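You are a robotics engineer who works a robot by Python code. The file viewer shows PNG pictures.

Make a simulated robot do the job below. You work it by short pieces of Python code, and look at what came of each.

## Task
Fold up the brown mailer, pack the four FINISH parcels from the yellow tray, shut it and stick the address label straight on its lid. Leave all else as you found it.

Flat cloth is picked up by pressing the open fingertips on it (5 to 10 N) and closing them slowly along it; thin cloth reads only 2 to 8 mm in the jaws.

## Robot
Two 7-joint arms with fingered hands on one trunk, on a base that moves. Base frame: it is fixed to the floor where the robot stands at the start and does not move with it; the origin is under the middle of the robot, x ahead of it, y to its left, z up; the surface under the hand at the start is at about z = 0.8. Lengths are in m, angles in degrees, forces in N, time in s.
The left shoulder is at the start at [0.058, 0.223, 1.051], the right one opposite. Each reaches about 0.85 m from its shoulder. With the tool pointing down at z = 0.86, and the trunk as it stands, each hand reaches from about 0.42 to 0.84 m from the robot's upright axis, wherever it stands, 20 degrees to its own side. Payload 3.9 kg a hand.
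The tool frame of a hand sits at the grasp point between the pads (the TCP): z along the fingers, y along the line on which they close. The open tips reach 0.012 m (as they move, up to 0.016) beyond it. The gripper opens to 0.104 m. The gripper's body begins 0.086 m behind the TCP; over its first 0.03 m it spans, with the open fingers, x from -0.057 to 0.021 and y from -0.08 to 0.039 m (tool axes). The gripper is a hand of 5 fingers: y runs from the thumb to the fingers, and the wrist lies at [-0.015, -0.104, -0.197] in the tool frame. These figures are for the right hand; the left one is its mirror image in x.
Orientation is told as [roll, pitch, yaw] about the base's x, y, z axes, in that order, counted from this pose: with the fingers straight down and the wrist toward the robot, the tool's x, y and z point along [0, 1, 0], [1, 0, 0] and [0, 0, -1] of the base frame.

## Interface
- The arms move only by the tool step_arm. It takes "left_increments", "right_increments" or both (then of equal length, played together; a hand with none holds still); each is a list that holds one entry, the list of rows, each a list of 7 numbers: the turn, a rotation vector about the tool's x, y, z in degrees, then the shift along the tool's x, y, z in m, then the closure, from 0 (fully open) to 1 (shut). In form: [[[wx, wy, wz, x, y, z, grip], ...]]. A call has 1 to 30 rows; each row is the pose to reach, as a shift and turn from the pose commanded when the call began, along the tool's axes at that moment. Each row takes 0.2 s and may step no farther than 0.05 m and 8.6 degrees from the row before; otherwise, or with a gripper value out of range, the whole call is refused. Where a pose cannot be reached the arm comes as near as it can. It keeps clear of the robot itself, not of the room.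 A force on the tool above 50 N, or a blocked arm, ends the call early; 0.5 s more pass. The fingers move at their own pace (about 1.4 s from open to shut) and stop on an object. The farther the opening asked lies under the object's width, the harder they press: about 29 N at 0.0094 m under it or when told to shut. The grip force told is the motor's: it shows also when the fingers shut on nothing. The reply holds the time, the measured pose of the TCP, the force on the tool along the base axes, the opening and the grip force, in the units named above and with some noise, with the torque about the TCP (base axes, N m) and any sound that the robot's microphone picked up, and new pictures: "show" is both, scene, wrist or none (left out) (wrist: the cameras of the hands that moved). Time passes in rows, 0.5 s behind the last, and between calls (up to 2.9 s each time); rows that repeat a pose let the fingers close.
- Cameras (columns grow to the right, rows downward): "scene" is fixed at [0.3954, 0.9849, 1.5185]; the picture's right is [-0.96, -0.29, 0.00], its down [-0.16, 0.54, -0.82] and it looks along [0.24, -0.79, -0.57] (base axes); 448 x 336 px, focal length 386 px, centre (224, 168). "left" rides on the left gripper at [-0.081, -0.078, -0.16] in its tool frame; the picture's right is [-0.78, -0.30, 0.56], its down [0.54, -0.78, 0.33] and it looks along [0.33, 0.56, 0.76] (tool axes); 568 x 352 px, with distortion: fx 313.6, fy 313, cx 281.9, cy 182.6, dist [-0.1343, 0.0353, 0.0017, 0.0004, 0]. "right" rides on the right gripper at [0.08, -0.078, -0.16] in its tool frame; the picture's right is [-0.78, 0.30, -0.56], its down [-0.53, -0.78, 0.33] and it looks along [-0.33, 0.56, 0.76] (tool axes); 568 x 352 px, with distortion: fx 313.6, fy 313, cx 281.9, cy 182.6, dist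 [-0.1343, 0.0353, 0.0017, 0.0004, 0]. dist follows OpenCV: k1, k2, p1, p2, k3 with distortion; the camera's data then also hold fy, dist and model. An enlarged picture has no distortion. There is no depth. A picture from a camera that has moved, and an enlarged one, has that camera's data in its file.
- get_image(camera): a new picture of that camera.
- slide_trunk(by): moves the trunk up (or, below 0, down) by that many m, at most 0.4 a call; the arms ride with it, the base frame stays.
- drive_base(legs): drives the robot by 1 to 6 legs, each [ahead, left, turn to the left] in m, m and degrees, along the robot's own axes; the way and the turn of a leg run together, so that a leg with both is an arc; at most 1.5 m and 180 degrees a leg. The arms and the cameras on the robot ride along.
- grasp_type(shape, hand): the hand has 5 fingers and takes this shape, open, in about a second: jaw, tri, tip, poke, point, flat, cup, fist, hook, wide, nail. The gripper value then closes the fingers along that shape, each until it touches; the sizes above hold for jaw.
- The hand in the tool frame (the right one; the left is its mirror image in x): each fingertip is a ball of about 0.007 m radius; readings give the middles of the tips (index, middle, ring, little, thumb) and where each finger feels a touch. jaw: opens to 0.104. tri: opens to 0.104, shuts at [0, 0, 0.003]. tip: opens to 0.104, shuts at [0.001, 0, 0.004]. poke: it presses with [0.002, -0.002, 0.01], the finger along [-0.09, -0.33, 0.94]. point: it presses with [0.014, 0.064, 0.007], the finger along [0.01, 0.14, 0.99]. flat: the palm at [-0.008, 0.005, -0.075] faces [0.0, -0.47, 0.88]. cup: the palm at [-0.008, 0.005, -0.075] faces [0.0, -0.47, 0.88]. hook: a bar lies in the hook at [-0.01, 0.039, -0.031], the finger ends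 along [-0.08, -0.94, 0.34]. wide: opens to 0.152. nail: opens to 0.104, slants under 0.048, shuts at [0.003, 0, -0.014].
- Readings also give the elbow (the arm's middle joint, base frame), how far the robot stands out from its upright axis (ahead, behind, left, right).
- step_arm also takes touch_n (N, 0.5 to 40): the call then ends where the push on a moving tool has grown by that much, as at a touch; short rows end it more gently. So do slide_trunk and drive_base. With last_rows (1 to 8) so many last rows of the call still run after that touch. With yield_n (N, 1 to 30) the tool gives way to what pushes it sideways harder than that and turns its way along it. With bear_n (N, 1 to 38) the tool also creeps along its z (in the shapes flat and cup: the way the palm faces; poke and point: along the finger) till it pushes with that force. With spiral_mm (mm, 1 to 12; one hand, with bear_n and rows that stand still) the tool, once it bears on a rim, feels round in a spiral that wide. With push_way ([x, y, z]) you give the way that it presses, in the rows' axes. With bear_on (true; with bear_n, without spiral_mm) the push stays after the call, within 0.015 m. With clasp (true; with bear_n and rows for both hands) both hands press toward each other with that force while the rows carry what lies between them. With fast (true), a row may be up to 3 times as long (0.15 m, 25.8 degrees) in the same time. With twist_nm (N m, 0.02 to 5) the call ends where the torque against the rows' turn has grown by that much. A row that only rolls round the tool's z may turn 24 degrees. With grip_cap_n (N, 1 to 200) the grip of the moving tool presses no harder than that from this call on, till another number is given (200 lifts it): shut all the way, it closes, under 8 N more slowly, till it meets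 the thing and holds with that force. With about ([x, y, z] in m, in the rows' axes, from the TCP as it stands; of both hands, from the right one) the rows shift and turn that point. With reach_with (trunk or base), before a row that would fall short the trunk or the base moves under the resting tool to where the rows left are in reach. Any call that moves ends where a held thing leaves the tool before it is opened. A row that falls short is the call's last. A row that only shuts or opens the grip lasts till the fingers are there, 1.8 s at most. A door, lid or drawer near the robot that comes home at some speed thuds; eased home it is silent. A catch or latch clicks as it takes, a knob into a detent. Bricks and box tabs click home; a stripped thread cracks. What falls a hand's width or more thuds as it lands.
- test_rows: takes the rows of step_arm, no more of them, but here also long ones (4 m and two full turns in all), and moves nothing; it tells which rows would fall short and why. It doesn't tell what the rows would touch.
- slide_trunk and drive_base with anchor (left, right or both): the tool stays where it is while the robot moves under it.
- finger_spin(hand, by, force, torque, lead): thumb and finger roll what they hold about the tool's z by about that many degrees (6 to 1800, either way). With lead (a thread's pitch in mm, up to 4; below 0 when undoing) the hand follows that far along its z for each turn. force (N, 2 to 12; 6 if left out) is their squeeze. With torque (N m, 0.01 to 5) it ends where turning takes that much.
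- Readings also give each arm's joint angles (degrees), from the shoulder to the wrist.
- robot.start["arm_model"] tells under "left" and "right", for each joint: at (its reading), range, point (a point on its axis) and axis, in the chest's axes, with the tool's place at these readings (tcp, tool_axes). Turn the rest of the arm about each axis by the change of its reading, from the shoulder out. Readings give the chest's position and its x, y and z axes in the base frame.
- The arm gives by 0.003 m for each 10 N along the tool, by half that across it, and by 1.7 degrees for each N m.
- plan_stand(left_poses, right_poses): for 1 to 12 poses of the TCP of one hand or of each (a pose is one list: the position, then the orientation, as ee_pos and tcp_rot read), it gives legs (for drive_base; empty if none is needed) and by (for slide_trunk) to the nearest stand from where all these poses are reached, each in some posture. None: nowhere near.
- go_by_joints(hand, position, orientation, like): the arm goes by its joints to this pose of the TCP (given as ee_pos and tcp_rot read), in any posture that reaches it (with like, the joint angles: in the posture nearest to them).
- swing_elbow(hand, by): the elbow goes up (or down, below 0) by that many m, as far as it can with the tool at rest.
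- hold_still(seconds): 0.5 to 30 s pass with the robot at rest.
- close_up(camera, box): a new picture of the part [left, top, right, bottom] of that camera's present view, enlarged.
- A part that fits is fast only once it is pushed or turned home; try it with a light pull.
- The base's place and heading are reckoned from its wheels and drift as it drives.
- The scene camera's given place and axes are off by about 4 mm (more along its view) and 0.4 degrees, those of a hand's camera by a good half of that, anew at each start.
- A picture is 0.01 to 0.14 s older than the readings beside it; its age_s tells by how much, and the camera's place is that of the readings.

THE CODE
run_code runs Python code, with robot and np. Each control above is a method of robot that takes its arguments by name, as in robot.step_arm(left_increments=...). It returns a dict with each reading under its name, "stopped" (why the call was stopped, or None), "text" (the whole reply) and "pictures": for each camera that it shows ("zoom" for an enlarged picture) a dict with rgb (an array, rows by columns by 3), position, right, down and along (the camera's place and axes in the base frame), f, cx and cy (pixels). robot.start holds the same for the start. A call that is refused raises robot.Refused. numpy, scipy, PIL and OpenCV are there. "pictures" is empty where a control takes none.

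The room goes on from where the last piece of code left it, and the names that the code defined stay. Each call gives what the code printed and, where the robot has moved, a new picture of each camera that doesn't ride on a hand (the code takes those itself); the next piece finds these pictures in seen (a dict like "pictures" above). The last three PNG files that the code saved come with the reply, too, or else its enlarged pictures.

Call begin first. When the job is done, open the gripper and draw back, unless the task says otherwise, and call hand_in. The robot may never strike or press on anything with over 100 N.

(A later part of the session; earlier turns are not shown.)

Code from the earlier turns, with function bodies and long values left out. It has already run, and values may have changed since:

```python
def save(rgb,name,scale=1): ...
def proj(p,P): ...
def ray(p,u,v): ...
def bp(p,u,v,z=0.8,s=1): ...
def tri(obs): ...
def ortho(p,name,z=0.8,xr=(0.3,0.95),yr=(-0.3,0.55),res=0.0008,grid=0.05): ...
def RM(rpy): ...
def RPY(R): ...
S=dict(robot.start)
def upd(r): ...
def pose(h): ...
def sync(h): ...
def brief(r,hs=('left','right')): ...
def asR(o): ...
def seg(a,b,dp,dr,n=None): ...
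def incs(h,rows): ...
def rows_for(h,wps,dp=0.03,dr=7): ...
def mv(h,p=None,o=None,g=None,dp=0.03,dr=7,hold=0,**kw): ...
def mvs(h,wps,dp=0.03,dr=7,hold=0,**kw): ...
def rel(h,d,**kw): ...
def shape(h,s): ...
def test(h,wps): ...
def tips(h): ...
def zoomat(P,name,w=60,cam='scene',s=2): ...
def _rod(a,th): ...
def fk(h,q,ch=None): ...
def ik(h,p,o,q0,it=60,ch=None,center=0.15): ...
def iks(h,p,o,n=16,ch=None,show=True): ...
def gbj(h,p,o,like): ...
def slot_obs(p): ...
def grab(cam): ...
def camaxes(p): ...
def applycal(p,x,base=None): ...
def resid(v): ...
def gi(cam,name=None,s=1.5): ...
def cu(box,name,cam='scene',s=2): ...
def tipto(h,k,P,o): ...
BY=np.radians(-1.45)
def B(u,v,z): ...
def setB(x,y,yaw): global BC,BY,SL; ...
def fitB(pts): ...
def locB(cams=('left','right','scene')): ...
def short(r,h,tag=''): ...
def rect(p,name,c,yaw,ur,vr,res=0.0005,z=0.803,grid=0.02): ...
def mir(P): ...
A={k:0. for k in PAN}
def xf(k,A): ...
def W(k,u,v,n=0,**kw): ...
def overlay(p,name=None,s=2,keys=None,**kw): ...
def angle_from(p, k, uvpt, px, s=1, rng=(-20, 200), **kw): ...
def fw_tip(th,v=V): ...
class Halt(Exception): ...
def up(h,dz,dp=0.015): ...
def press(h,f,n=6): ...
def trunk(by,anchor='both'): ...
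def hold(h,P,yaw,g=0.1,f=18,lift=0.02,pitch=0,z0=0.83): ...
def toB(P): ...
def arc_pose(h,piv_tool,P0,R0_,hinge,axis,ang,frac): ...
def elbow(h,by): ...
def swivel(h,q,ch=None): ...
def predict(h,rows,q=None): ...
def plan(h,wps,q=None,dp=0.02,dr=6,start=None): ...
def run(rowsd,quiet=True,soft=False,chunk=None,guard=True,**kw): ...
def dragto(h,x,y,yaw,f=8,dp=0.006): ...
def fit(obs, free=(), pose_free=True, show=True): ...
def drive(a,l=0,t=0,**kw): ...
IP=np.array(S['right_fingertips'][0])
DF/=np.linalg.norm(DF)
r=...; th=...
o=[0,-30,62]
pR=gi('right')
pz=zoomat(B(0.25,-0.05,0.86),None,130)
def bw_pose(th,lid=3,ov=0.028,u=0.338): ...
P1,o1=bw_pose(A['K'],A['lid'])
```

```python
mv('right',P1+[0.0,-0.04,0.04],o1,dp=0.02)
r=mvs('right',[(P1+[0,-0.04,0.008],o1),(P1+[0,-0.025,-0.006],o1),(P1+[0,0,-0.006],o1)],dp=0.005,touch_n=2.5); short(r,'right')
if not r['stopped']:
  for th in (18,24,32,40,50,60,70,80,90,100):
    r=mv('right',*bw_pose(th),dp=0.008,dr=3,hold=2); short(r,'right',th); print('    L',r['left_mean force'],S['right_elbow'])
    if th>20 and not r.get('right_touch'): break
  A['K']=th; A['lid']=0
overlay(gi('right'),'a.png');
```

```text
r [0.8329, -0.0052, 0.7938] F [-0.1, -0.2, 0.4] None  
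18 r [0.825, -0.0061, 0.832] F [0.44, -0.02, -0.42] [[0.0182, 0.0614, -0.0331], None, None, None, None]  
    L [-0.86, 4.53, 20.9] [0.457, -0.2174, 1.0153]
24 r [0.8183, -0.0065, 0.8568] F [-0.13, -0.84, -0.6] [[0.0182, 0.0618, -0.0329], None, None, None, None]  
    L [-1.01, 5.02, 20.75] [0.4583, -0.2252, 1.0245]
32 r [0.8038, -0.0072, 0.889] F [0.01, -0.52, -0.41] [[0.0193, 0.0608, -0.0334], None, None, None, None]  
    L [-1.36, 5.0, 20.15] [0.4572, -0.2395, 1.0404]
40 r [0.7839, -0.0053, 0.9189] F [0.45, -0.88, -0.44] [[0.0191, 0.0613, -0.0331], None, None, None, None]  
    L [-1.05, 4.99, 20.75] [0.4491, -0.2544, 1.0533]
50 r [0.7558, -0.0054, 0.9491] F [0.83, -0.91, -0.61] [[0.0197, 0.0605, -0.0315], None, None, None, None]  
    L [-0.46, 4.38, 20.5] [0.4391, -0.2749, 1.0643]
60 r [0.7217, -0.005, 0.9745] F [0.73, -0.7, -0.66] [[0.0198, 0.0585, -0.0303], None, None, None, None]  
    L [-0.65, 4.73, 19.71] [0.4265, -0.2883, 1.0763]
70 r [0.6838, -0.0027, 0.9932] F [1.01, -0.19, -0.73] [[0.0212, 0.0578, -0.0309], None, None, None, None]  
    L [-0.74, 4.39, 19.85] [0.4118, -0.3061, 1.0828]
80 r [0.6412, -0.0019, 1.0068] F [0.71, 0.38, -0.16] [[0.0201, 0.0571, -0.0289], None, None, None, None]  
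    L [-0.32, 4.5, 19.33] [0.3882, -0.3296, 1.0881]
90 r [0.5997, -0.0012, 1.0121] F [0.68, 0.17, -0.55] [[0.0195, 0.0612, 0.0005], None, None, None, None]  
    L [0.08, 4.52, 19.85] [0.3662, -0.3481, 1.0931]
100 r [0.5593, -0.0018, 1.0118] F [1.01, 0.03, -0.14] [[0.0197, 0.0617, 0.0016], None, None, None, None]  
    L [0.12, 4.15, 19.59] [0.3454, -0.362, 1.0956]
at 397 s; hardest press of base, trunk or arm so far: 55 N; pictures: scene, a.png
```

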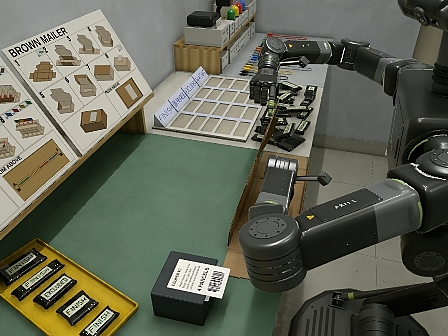

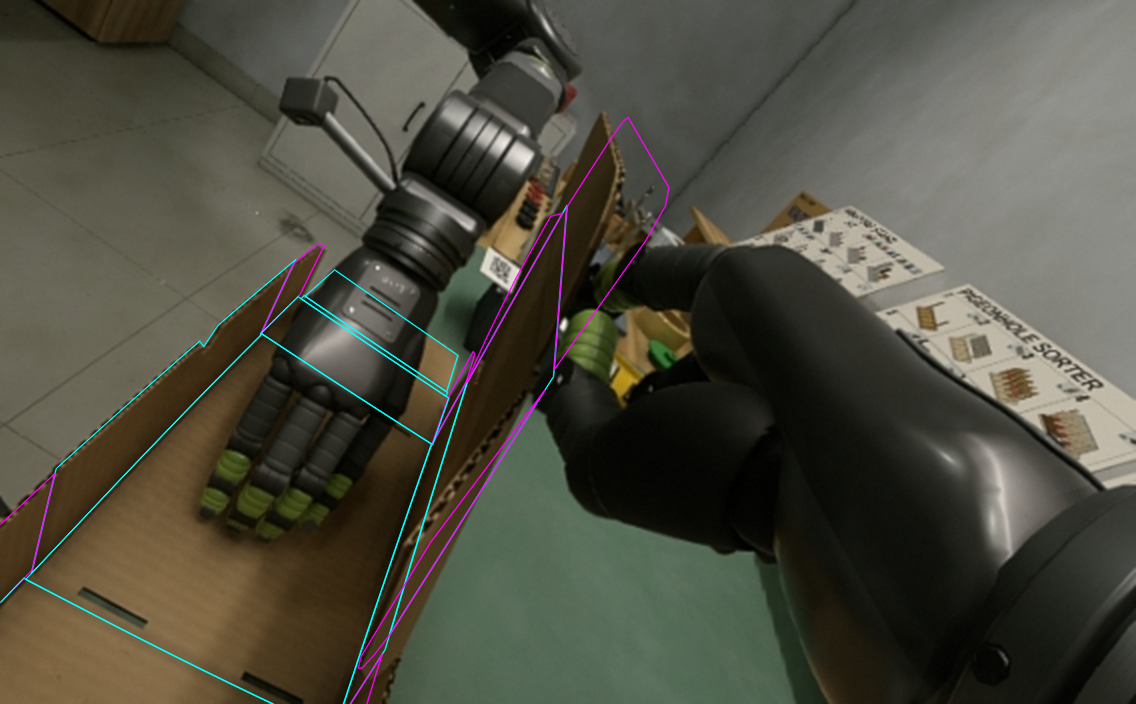

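```python
for th in (85,70,60,50):
    r=mv('right',*bw_pose(th),dp=0.008,dr=3,hold=2); short(r,'right',th)
    if not r.get('right_touch'): break
rel('right',[0.005,-0.04,-0.005],dp=0.01,hold=2)
A['K']=58; A['lid']=0
pR=gi('right'); overlay(pR,'a.png'); pz=zoomat(B(0.1,0,0.9),None,170); overlay(pz,'b.png');
```

```text
85 r [0.6189, -0.0005, 1.0115] F [0.32, -0.46, -0.11] [[0.0214, 0.0593, -0.0187], None, None, None, None]  
70 r [0.6843, -0.0035, 0.9936] F [0.29, 0.2, -0.02] [[0.0213, 0.0578, -0.0309], None, None, None, None]  
60 r [0.722, -0.0046, 0.9743] F [-0.12, 0.23, -0.16] None
at 408 s; hardest press of base, trunk or arm so far: 55 N; pictures: scene, a.png, b.png
```

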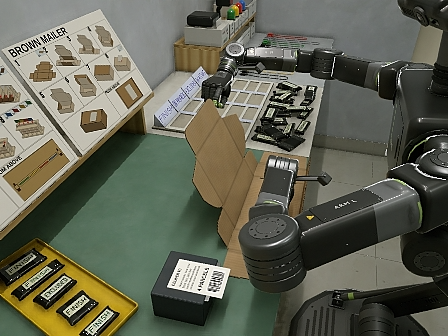

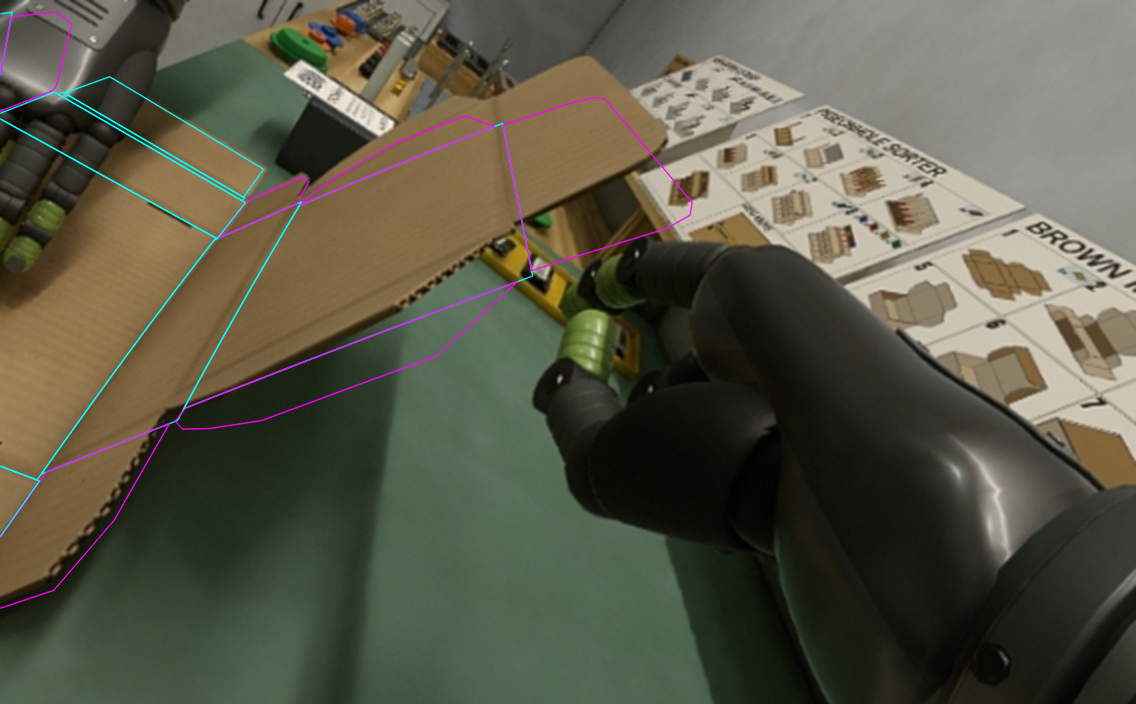

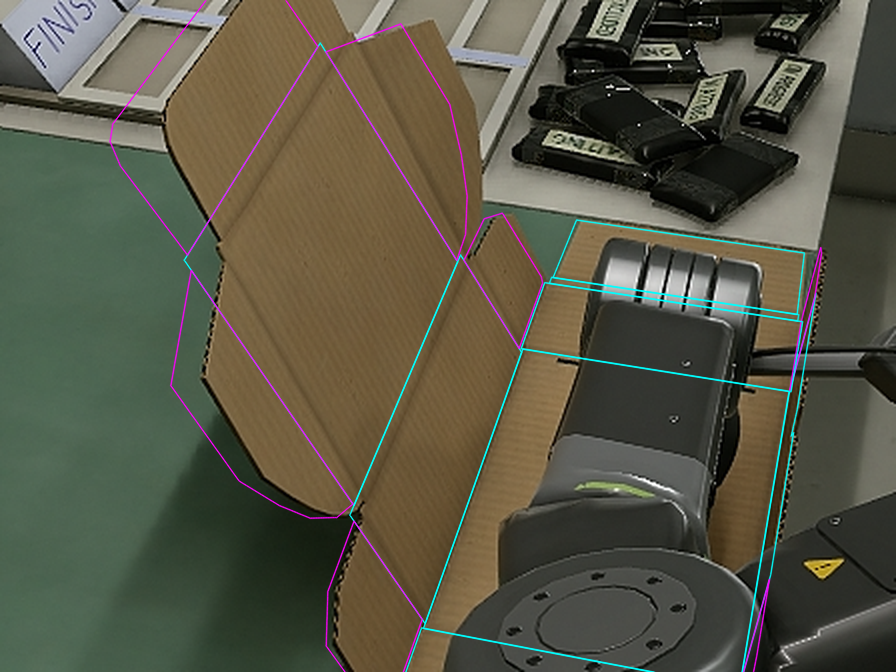

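```python
A['K']=62; A['lid']=1; A['T']=0
up('left',0.11,0.012)
drive(-0.05,anchor='both')
mv('left',B(0.0,0.232,0.92),[0,0,-12],0.0)
mv('left',B(-0.003,0.235,0.83),dp=0.012)
r=mv('left',B(-0.003,0.235,0.805),dp=0.004,touch_n=5); short(r,'left')
press('left',22,8)
locB(('left','right')); pR=gi('right'); overlay(pR,'a.png'); overlay(gi('left'),'b.png');
```

```text
drive None [0.0921, 0.139, -0.1] [0.4014, 0.5477, 1.1172] [0.4147, -0.2368, 1.0853]
 l [0.4922, 0.3721, 0.8142] F [-1.6, 0.5, 2.9] [None, [0.0093, 0.0624, 0.0118], None, None, None] stopped in row 7 (left hand): the force on the tool changed by as much as was asked; the commanded pose now lies on the row's line, as far along as the tool got 
press l [0.4924, 0.3719, 0.8124] F [-3.08, 1.54, 18.74] [None, [0.0097, 0.0622, 0.0119], None, None, [0.0006, -0.0601, 0.0071]]  
left [0]; right [0]; not found
at 426 s; hardest press of base, trunk or arm so far: 55 N; pictures: scene, a.png, b.png
```

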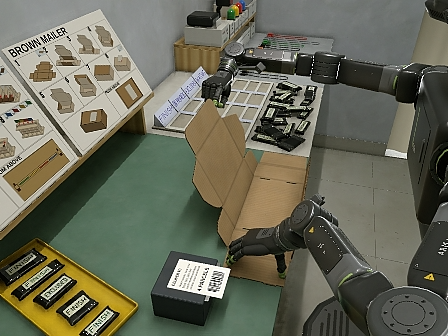

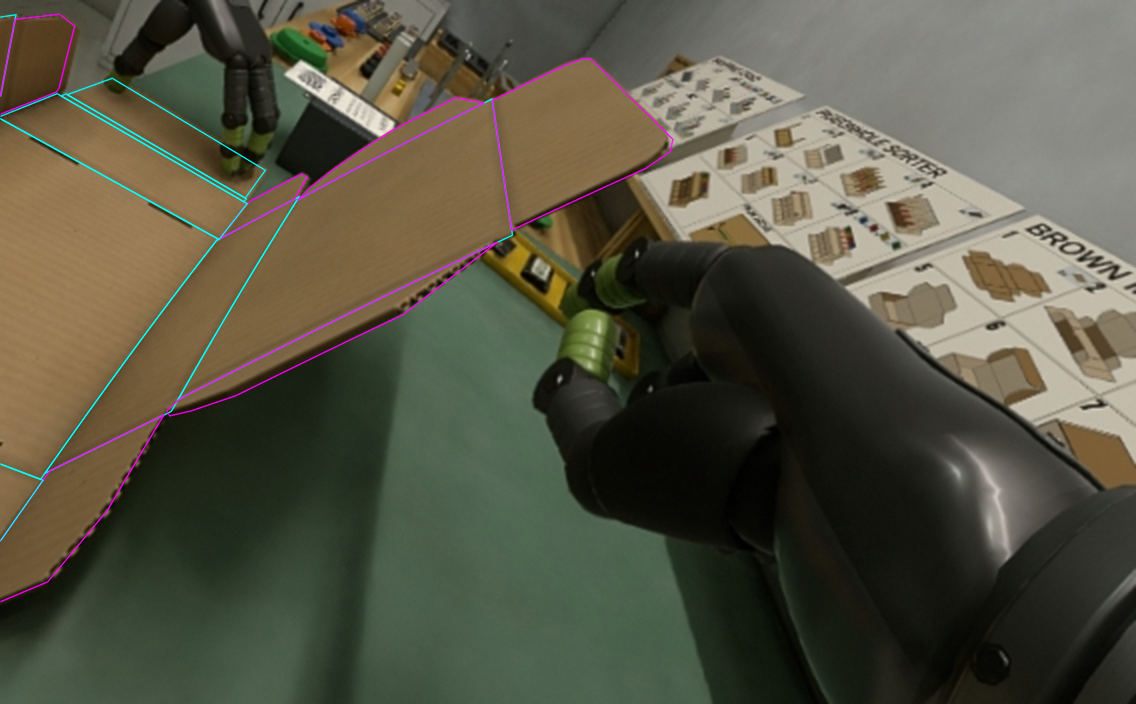

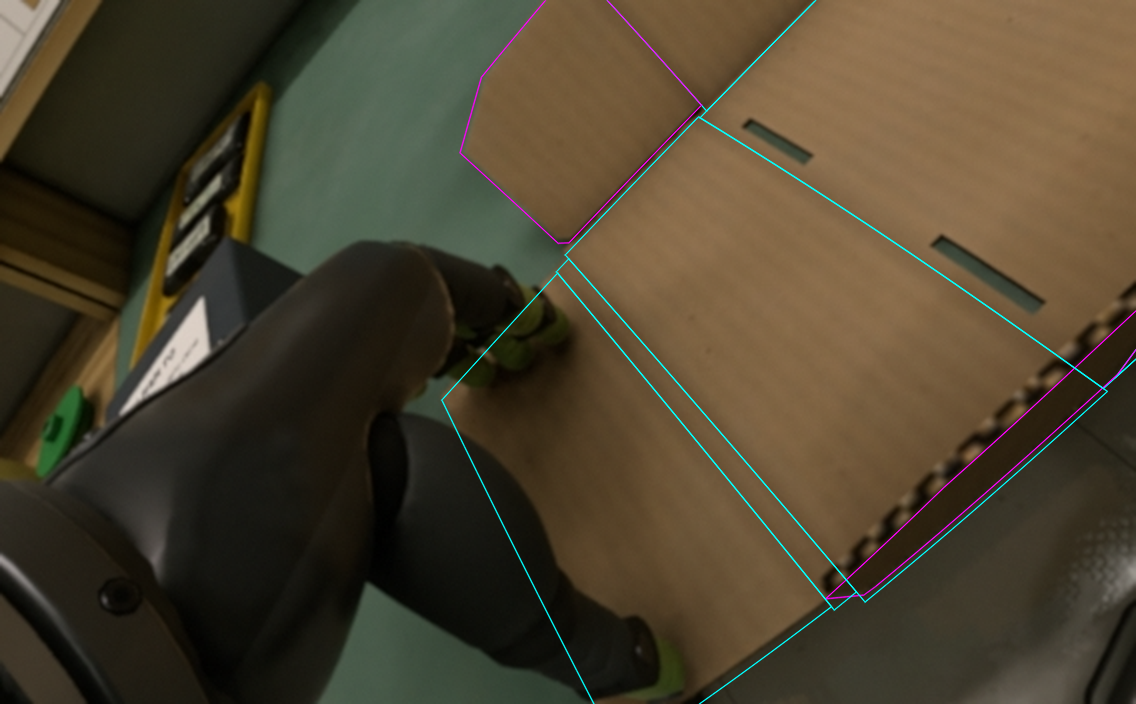

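```python
A['F']=87
P1,o1=bw_pose(58); mv('right',P1,o1,dp=0.008)
for th in (70,85,100,110,120,127,133):
    r=mv('right',*bw_pose(th),dp=0.008,dr=3,hold=2); short(r,'right',th); print('    L',r['left_mean force'],S['right_elbow'])
    if th>75 and not r.get('right_touch'): break
pa=zoomat(B(0.03,0,0.9),None,190); overlay(pa,'a.png',K=124,lid=13)
for th in (120,105,92,84):
    r=mv('right',*bw_pose(th),dp=0.008,dr=3,hold=2); short(r,'right',th)
pb=zoomat(B(0.03,0,0.9),None,190); overlay(pb,'b.png',K=90,lid=3); pR=gi('right'); overlay(pR,'c.png',K=90,lid=3);
```

```text
70 r [0.6817, -0.0052, 0.9944] F [0.21, 0.08, -0.17] None  
    L [-4.99, 2.79, 22.13] [0.4008, -0.2657, 1.0848]
85 r [0.6184, -0.0006, 1.0117] F [0.39, 0.04, -0.33] [[0.0205, 0.0603, -0.0171], None, None, None, None]  
    L [-4.4, 2.67, 22.05] [0.3635, -0.3103, 1.0857]
100 r [0.5575, -0.0019, 1.0117] F [0.44, -0.16, -0.19] [[0.0204, 0.0621, 0.0013], None, None, None, None]  
    L [-3.75, 3.0, 21.42] [0.3291, -0.3418, 1.0886]
110 r [0.5127, -0.0026, 1.0011] F [0.93, 0.21, 0.07] [[0.0201, 0.0623, 0.0023], None, None, None, None]  
    L [-3.04, 3.11, 21.53] [0.292, -0.3629, 1.0858]
120 r [0.4708, -0.0044, 0.9833] F [0.32, 0.35, 0.06] [[0.0179, 0.0599, 0.0035], None, None, None, None]  
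    L [-2.99, 2.93, 20.94] [0.2532, -0.384, 1.0856]
127 r [0.4438, -0.005, 0.9671] F [0.61, -0.51, -0.13] [[0.0179, 0.0608, 0.0025], None, None, None, None]  
    L [-2.34, 2.93, 20.71] [0.2244, -0.3921, 1.0819]
133 r [0.4236, -0.0063, 0.9492] F [0.46, 0.03, 0.18] [[0.0181, 0.0607, 0.003], None, None, None, None]  
    L [-1.91, 2.9, 20.81] [0.209, -0.3971, 1.0874]
120 r [0.4724, -0.0047, 0.9835] F [-0.2, 0.39, 0.44] None  
105 r [0.5337, -0.0022, 1.0081] F [0.42, -0.11, 0.08] None  
92 r [0.5892, -0.0013, 1.0149] F [0.07, -0.03, 0.03] None  
84 r [0.6204, -0.003, 1.0112] F [0.36, 0.83, 0.08] None
at 454 s; hardest press of base, trunk or arm so far: 55 N; pictures: scene, a.png, b.png, c.png
```

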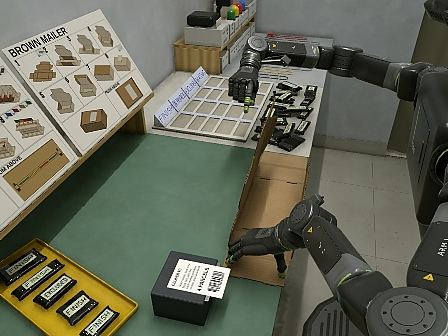

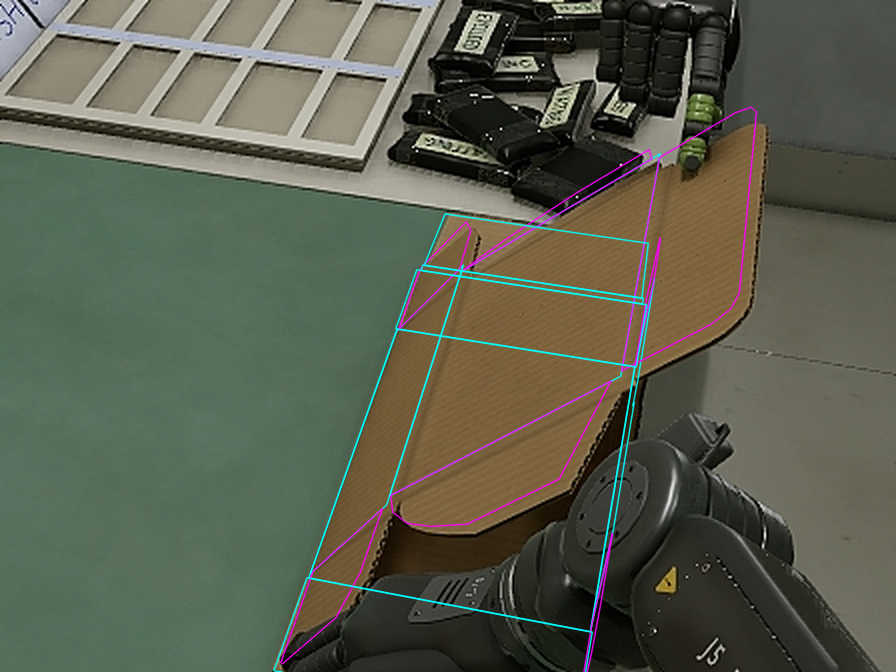

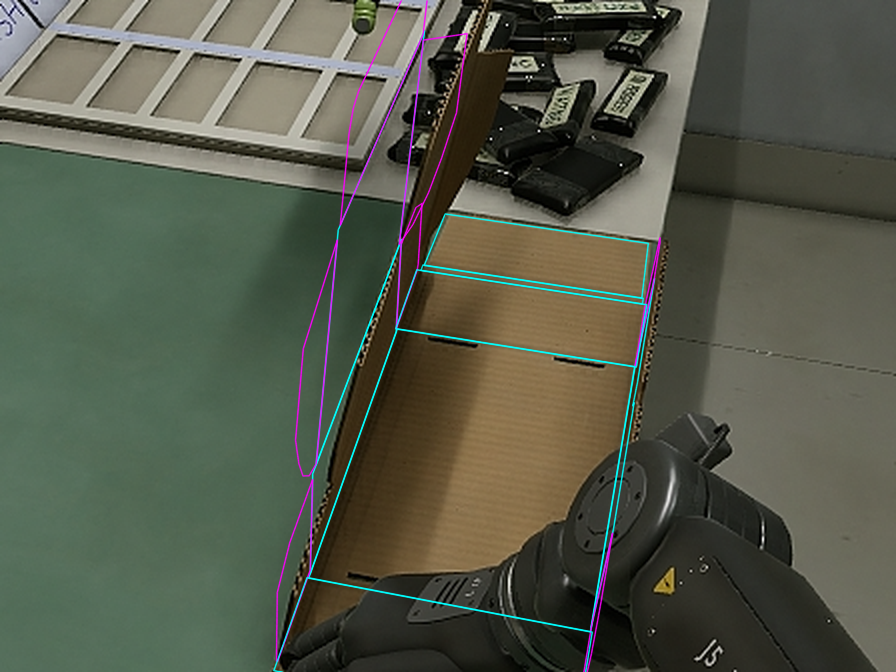

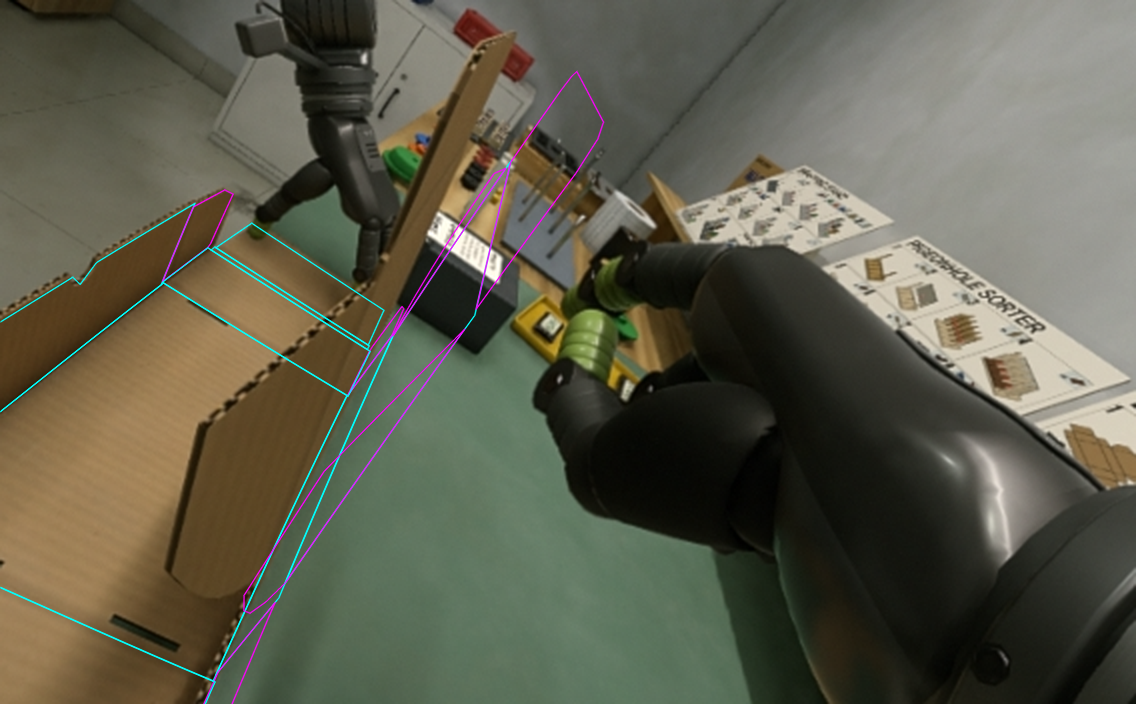

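```python
fit([(pR,2,'wR',(.279,-.176),(203,425)),(pR,2,'wR',(.222,-.176),(170,570)),(pR,2,'T',(.371,-.103),(482,44)),(pR,2,'base',(.042,-.1166),(146,633)),(pR,2,'base',(.042,.1166),(209,312)),
 (pb,2,'wR',(.279,-.176),(507,51)),(pb,2,'lid',(.153,.1125),(331,480)),(pb,2,'base',(.042,-.1166),(453,342)),(pb,2,'base',(-.042,-.1166),(579,361))],free=('K','lid','wR'))
o=[0,-28,68]
def wing_push(th): return tipto('right',IP,W('wR',0.255,-0.160,0.0095,K=th,lid=0,wR=12),o),o
t0=tips('right')[0]; s0=W('wR',0.255,-0.160,0.03)
mv('right',tipto('right',IP,[t0[0],-0.09,1.03],[0,-28,80]),[0,-28,80])
mv('right',tipto('right',IP,[s0[0],-0.08,s0[2]+0.01],o),o)
r=mv('right',tipto('right',IP,s0,o),o,dp=0.008,touch_n=2.5)
for th in (100,85,72,62):
    r=mv('right',*wing_push(th),dp=0.008,hold=2); short(r,'right',th)
for th in (75,90,100):
    r=mv('right',*wing_push(th),dp=0.008,hold=2); short(r,'right',th)
pb=zoomat(B(0.05,0,0.92),None,190); overlay(pb,'a.png',K=84,lid=0); pR=gi('right'); overlay(pR,'b.png',K=84,lid=0);
```

```text
fit B [0.471  0.1246] 13.92 {'K': np.float64(73.0), 'lid': np.float64(33.3), 'wR': np.float64(43.5)} res mm [ 3.2  9.8 13.5  8.8 27.9 15.1 25.9  4.7 10. ]
100 r [0.5262, -0.0793, 0.9424] F [0.23, 0.02, 0.2] None  
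85 r [0.5715, -0.0671, 0.9489] F [-0.12, -0.11, -0.02] None  
72 r [0.611, -0.0578, 0.9445] F [-0.12, -0.15, 0.31] [[0.0084, 0.0627, 0.0026], None, None, None, None]  
62 r [0.6389, -0.0512, 0.9351] F [-0.24, 0.03, 0.24] [[0.0082, 0.0608, 0.0014], None, None, None, None]  
75 r [0.6022, -0.0604, 0.9464] F [-0.22, 0.08, 0.23] None  
90 r [0.557, -0.0719, 0.9459] F [-0.59, -0.29, -0.43] None  
100 r [0.5269, -0.079, 0.9402] F [-0.17, -0.03, 0.01] None
at 476 s; hardest press of base, trunk or arm so far: 55 N; pictures: scene, a.png, b.png
```

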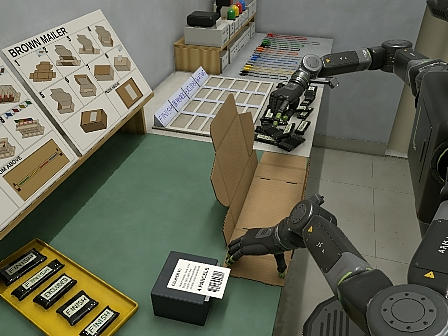

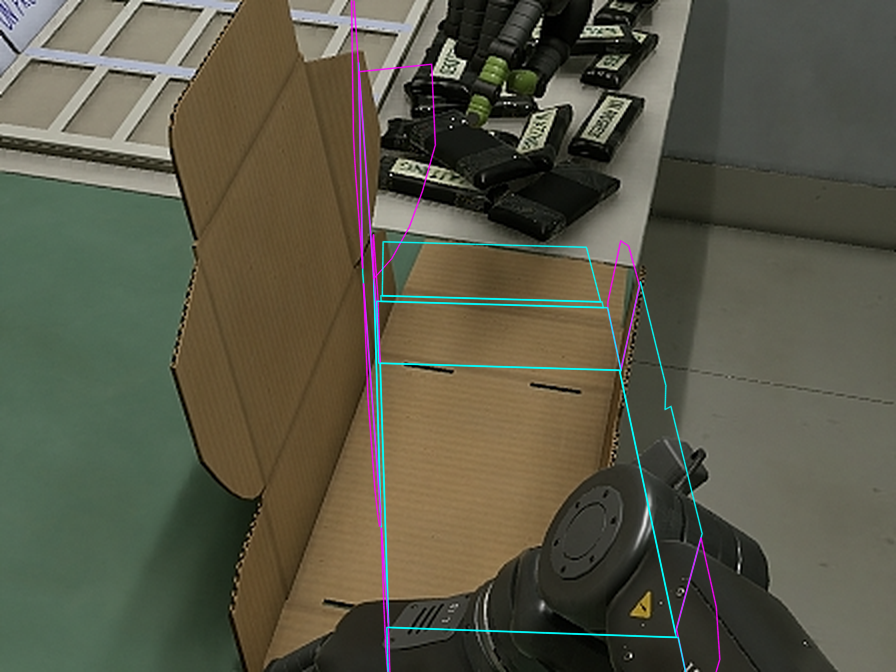

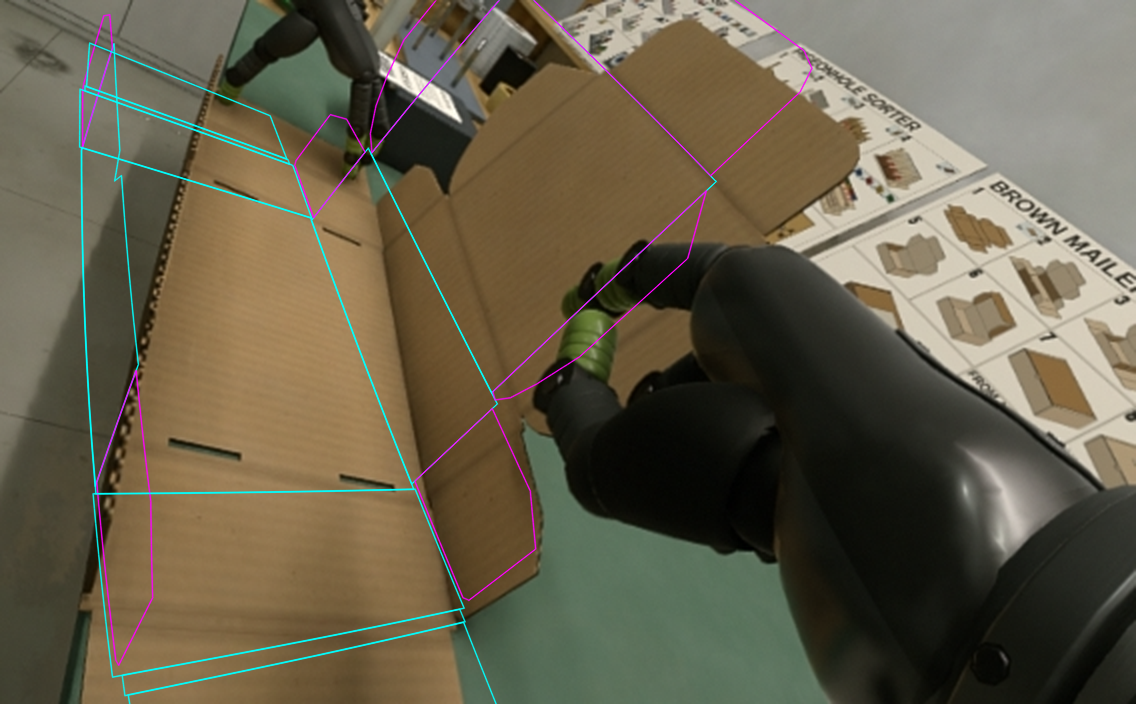

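```python
setB(0.502,0.1378,1.3); A.update(K=76,lid=0,wR=15,F=87,T=0)
fit([(pR,2,'base',(.042,-.1166),(367,481)),(pR,2,'base',(-.042,-.1166),(204,449)),(pR,2,'base',(.042,.1166),(342,237)),(pR,2,'base',(-.042,.1166),(236,190)),(pR,2,'lid',(.153,.1125),(447,196)),(pR,2,'lid',(.153,-.1125),(524,421)),(pR,2,'wL',(.279,.176),(551,64)),(pR,2,'T',(.371,-.103),(858,150))],free=('K','lid'))
fit([(pb,2,'wR',(.279,-.176),(360,53))],free=('wR',),pose_free=False)
overlay(pb,'a.png'); overlay(pR,'b.png');
```

```text
fit B [0.504  0.1382] 1.04 {'K': np.float64(77.0), 'lid': np.float64(-0.2)} res mm [0.1 1.  1.1 0.7 2.7 3.  1.9 3.7]
fit B [0.504  0.1382] 1.04 {'wR': np.float64(17.9)} res mm [3.4]
at 476 s; hardest press of base, trunk or arm so far: 55 N; pictures: a.png, b.png
```

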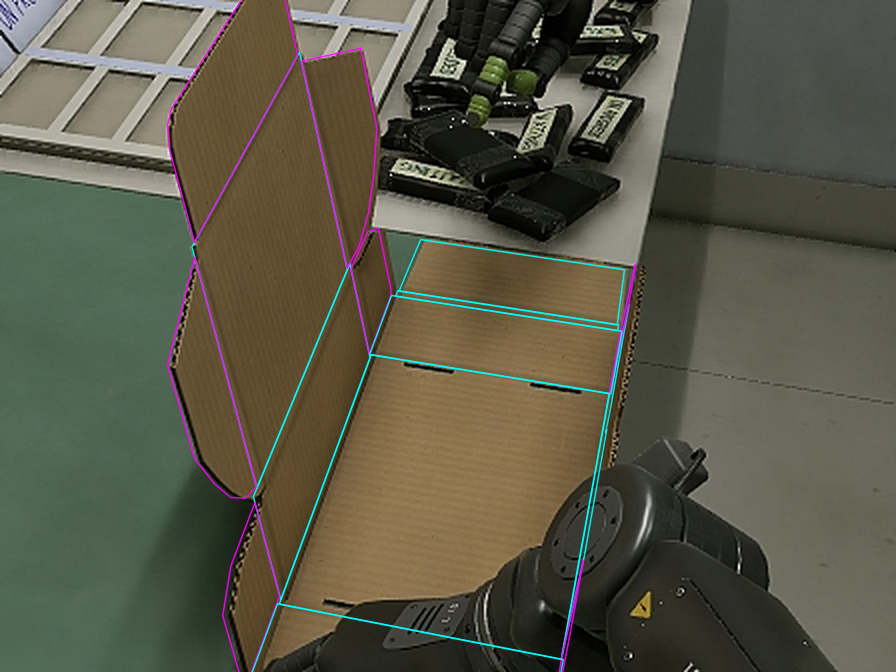

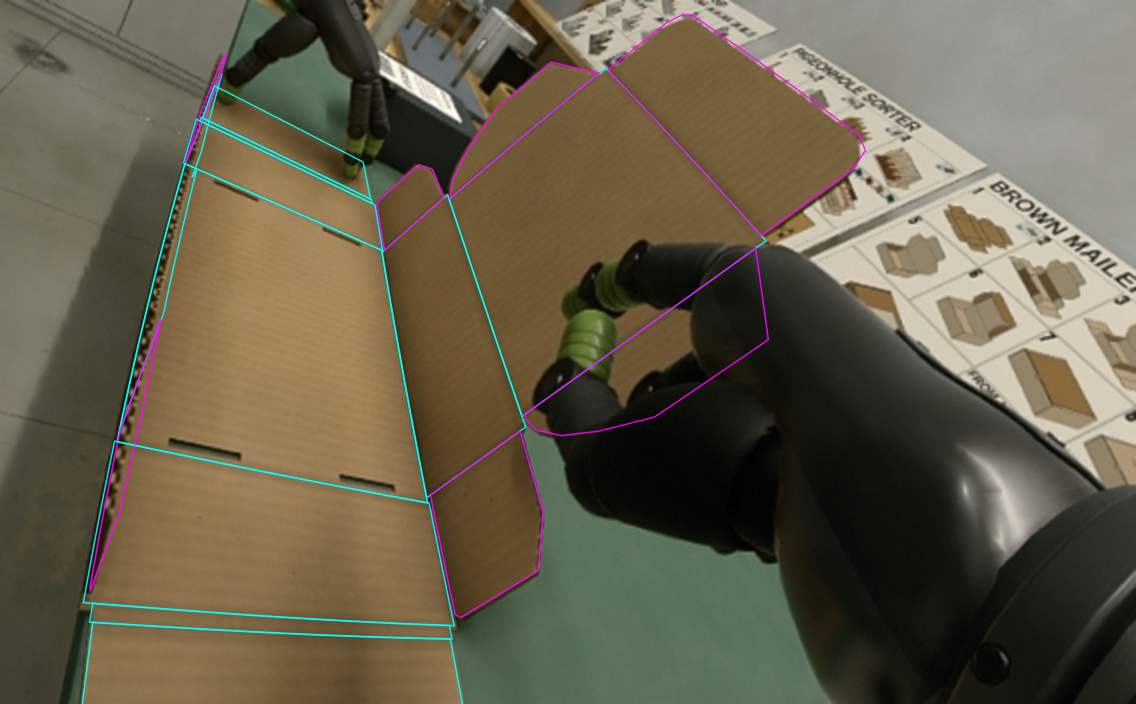

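```python
A['F']=85
press('left',25,4)
def ear_pose(h,k,phi,wall,rad=0.056,hgt=0.044,yaw=90,pitch=-15):
    s=1 if k[-1]=='L' else -1; f=1 if k[1]=='K' else -1
    P=W(k,f*(0.079+hgt),s*(0.12+rad),-0.0095,**{k:phi,k[1]:wall}); oo=[0,pitch,-s*yaw+np.degrees(BY)]
    return tipto(h,IP*[1 if h=='right' else -1,1,1],P,oo),oo
o=[0,-15,92]
wp=[(tipto('right',IP,B(0.02,-0.225,0.96),o),o),(tipto('right',IP,B(0.118,-0.225,0.95),o),o),(tipto('right',IP,B(0.114,-0.207,0.88),o),o),(tipto('right',IP,B(0.112,-0.18,0.846),o),o)]
plan('right',wp+[ear_pose('right','eKR',a,88,yaw=92) for a in range(0,130,15)])
mvs('right',wp[:2],dp=0.02); r=mvs('right',wp[2:],dp=0.008,touch_n=2.5); short(r,'right')
if not r['stopped']:
  for a,wl in ((0,80),(15,88),(30,90),(50,90),(70,88),(90,86),(105,84),(122,83)):
    r=mv('right',*ear_pose('right','eKR',a,wl,yaw=92),dp=0.005,hold=2); short(r,'right',a)
pa=zoomat(B(0.03,-0.1,0.85),'a.png',100); 
overlay(gi('right'),'b.png',eKR=118,K=83);
```

```text
press l [0.4929, 0.3717, 0.8125] F [-2.87, 2.81, 24.51] [None, [0.0091, 0.0618, 0.0121], None, None, [-0.0038, -0.0649, 0.0072]]  
plan right err 0.0000 margin 27 at 9/27 [88, 47, -78, 54, -46, 88, 94] elbow zmin 1.041 wrist zmin 0.991 end q [74, 54, -81, 90, -52, 59, 105] elbow [ 0.32 -0.34  1.04]
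 r [0.6349, -0.1024, 0.8296] F [0.7, 0.3, -0.3] None  
0 r [0.6185, -0.0985, 0.8267] F [-0.09, -0.12, -0.22] None  
15 r [0.5971, -0.099, 0.8293] F [0.9, 0.33, -0.2] [[0.0201, 0.0643, -0.0001], None, None, None, None]  
30 r [0.5827, -0.0952, 0.8285] F [1.65, -1.0, 0.0] [[0.0182, 0.0672, 0.0063], None, None, None, None]  
50 r [0.5648, -0.0882, 0.8287] F [1.16, -0.93, 0.48] [[0.0199, 0.0685, 0.0048], None, None, None, None]  
70 r [0.554, -0.0707, 0.831] F [0.95, -0.62, -0.19] [[0.019, 0.0696, 0.0048], None, None, None, None]  
90 r [0.5487, -0.055, 0.8321] F [0.31, -0.81, -0.01] [[0.0109, 0.0687, 0.0053], None, None, None, None]  
105 r [0.5492, -0.0379, 0.8335] F [0.09, -1.22, -0.25] [[0.0101, 0.0692, 0.0046], None, [-0.0261, 0.0346, -0.083], None, None]  
122 r [0.5535, -0.0235, 0.8364] F [-0.65, -3.38, 0.74] [[0.0116, 0.0699, 0.0051], None, [-0.0226, 0.0314, -0.0797], None, None]
at 500 s; hardest press of base, trunk or arm so far: 55 N; pictures: scene, a.png, b.png
```

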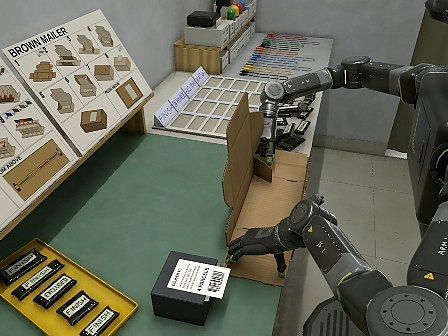

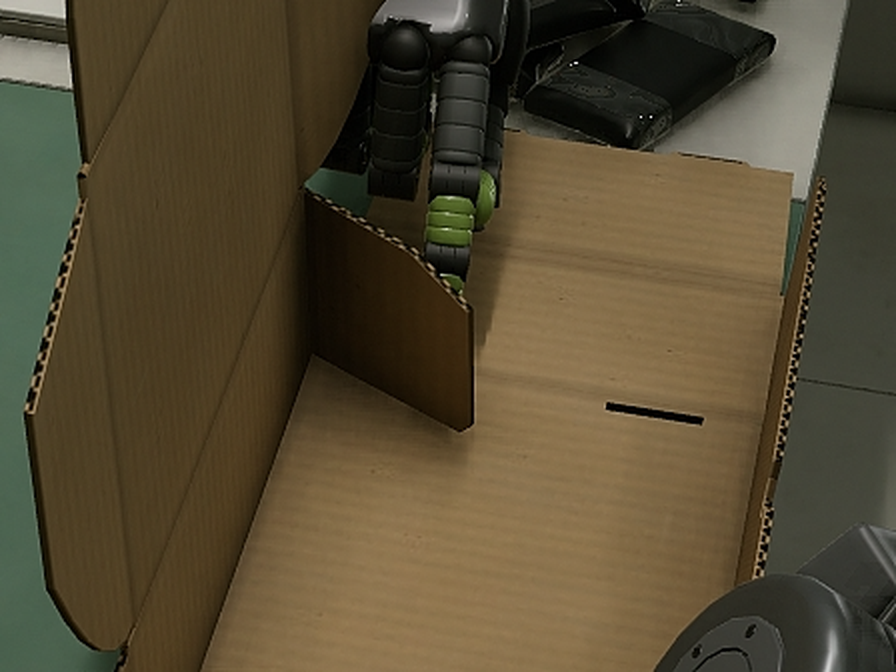

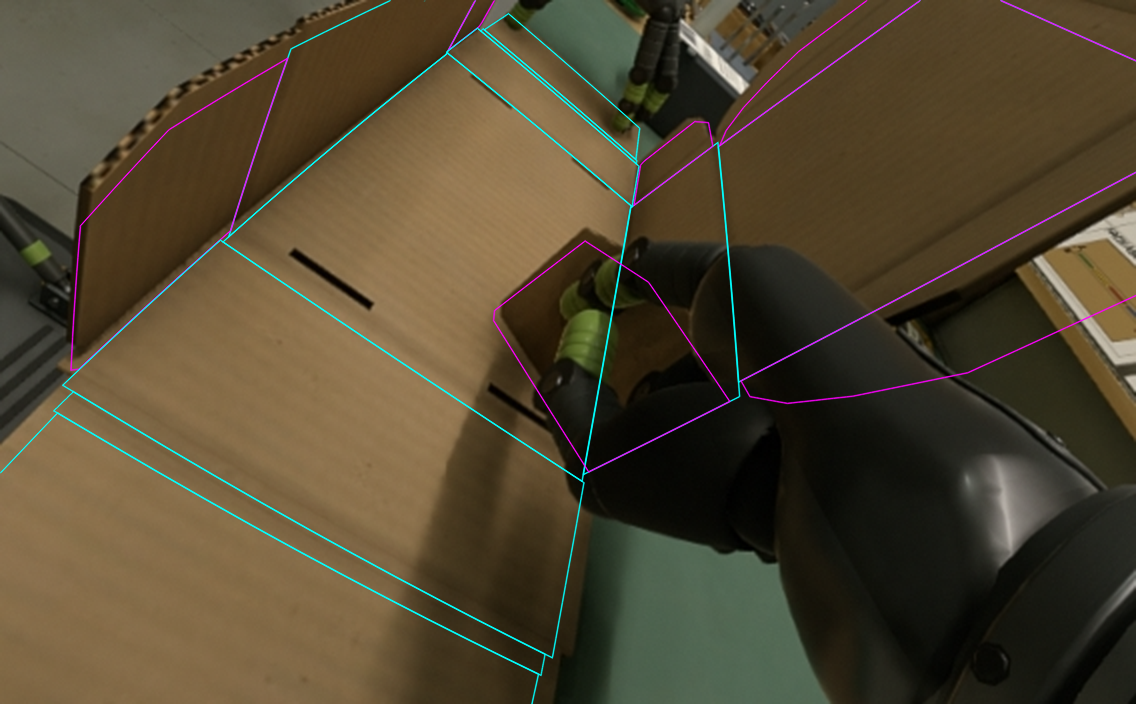

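```python
for a,wl in ((105,84),(90,86),(75,86)):
    r=mv('right',*ear_pose('right','eKR',a,wl,yaw=85),dp=0.005,hold=2); short(r,'right',a)
o=[0,-20,70]
mv('right',tipto('right',IP,B(0.0,-0.17,0.90),o),o,dp=0.012,hold=2)
pb=zoomat(B(0.05,-0.05,0.9),None,150); overlay(pb,'a.png',K=85,eKR=85,wR=25); pR=gi('right'); overlay(pR,'b.png',K=85,eKR=85,wR=25);
```

```text
105 r [0.5402, -0.0384, 0.8349] F [0.18, -0.33, 0.0] None  
90 r [0.5397, -0.055, 0.8318] F [-0.17, -0.08, 0.34] None  
75 r [0.5455, -0.069, 0.8318] F [0.03, -0.59, -0.03] None
at 508 s; hardest press of base, trunk or arm so far: 55 N; pictures: scene, a.png, b.png
```

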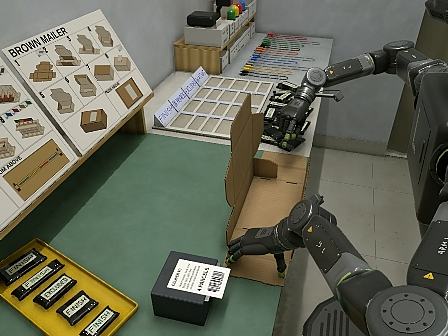

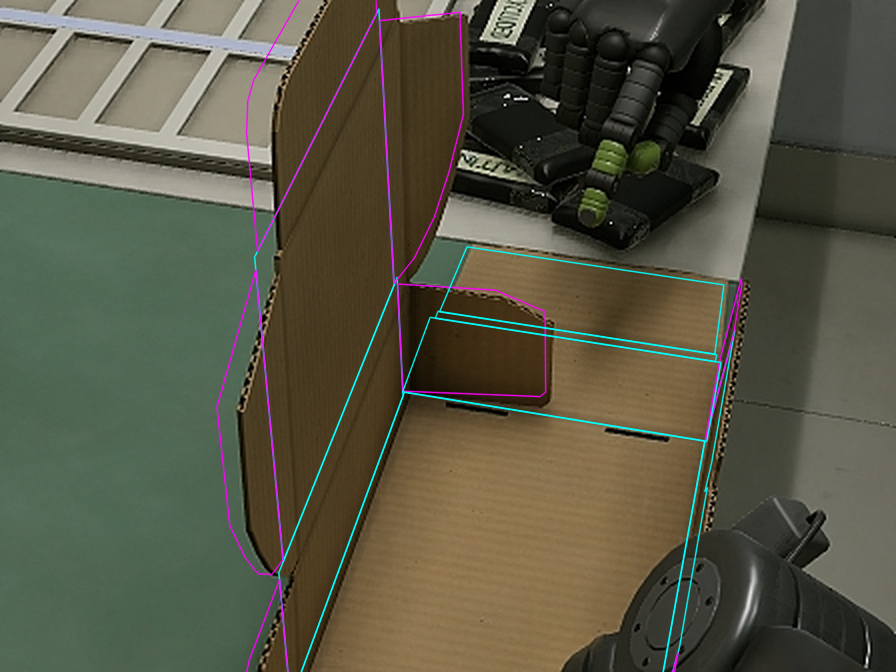

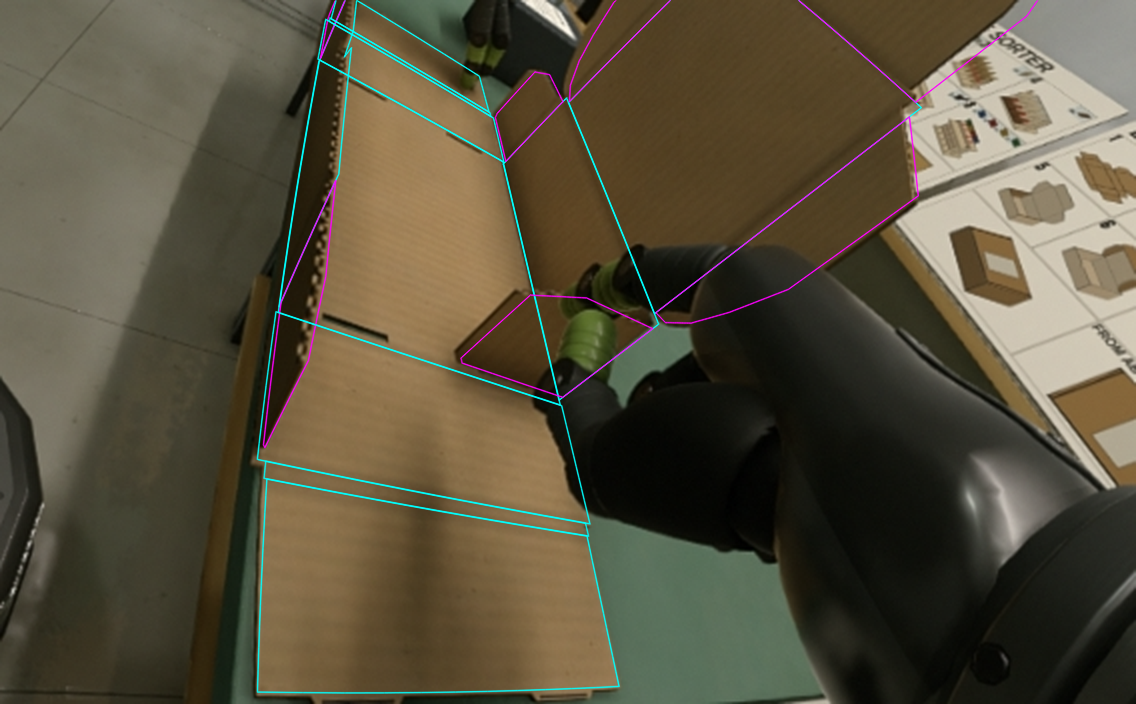

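```python
A.update(K=87,eKR=87,wR=22); setB(0.505,0.1385,1.8)
o=[0,-15,62]
wp=[(tipto('right',IP,B(-0.03,-0.2,0.915),o),o),(tipto('right',IP,B(-0.112,-0.19,0.915),o),o),(tipto('right',IP,B(-0.110,-0.18,0.848),o),o)]
seq=((0,85,60),(15,89,60),(30,90,62),(50,90,68),(70,88,75),(90,87,80),(105,86,85),(123,85,88))
plan('right',wp+[ear_pose('right','eFR',a,wl,yaw=y) for a,wl,y in seq])
mvs('right',wp[:2],dp=0.02); r=mvs('right',wp[2:],dp=0.008,touch_n=2.5); short(r,'right')
if not r['stopped']:
  for a,wl,y in seq:
    r=mv('right',*ear_pose('right','eFR',a,wl,yaw=y),dp=0.005,hold=2); short(r,'right',a)
  pa=zoomat(B(0.0,-0.1,0.85),'a.png',100); 
  for a,wl,y in ((100,86,85),(75,87,80)):
    r=mv('right',*ear_pose('right','eFR',a,wl,yaw=y),dp=0.005,hold=2); short(r,'right',a)
  o=[0,-15,70]
  mv('right',tipto('right',IP,B(0.0,-0.17,0.91),o),o,dp=0.012,hold=2)
A['eFR']=87
pb=zoomat(B(0.0,-0.1,0.85),None,100); overlay(pb,'b.png'); pR=gi('right'); overlay(pR,'c.png');
```

```text
plan right err 0.0000 margin 7 at 7/23 [65, 105, -76, 137, -54, 33, 124] elbow zmin 1.023 wrist zmin 0.990 end q [62, 62, -69, 107, -62, 55, 116] elbow [ 0.27 -0.37  1.02]
 r [0.3818, -0.1076, 0.83] F [-0.6, 0.1, -0.5] None  
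0 r [0.3999, -0.1026, 0.8275] F [-0.11, 0.11, 0.03] None  
15 r [0.4157, -0.1031, 0.8297] F [-0.62, 0.09, 0.38] [[0.0096, 0.0673, 0.0063], None, None, None, None]  
30 r [0.433, -0.0995, 0.8309] F [-1.07, 0.23, -0.32] [[0.0096, 0.069, 0.0053], None, None, None, None]  
50 r [0.4563, -0.0904, 0.8292] F [-0.52, -0.44, 0.09] [[0.0103, 0.0709, 0.0049], None, None, None, None]  
70 r [0.4761, -0.0754, 0.8313] F [-0.26, -0.35, 0.27] [[0.0097, 0.0694, 0.0056], None, None, None, None]  
90 r [0.4873, -0.0563, 0.8322] F [-0.53, -0.42, 0.19] [[0.0189, 0.068, 0.0053], None, None, None, None]  
105 r [0.4927, -0.041, 0.8329] F [-0.08, -0.78, -0.06] [[0.0183, 0.0678, 0.005], None, None, None, None]  
123 r [0.4886, -0.0223, 0.8337] F [0.26, -0.97, 0.02] [[0.019, 0.067, 0.0047], None, None, None, None]  
100 r [0.492, -0.0461, 0.8327] F [-0.3, -0.63, -0.02] None  
75 r [0.4831, -0.0712, 0.8315] F [-0.04, 0.41, -0.45] None
at 535 s; hardest press of base, trunk or arm so far: 55 N; pictures: scene, a.png, b.png, c.png
```

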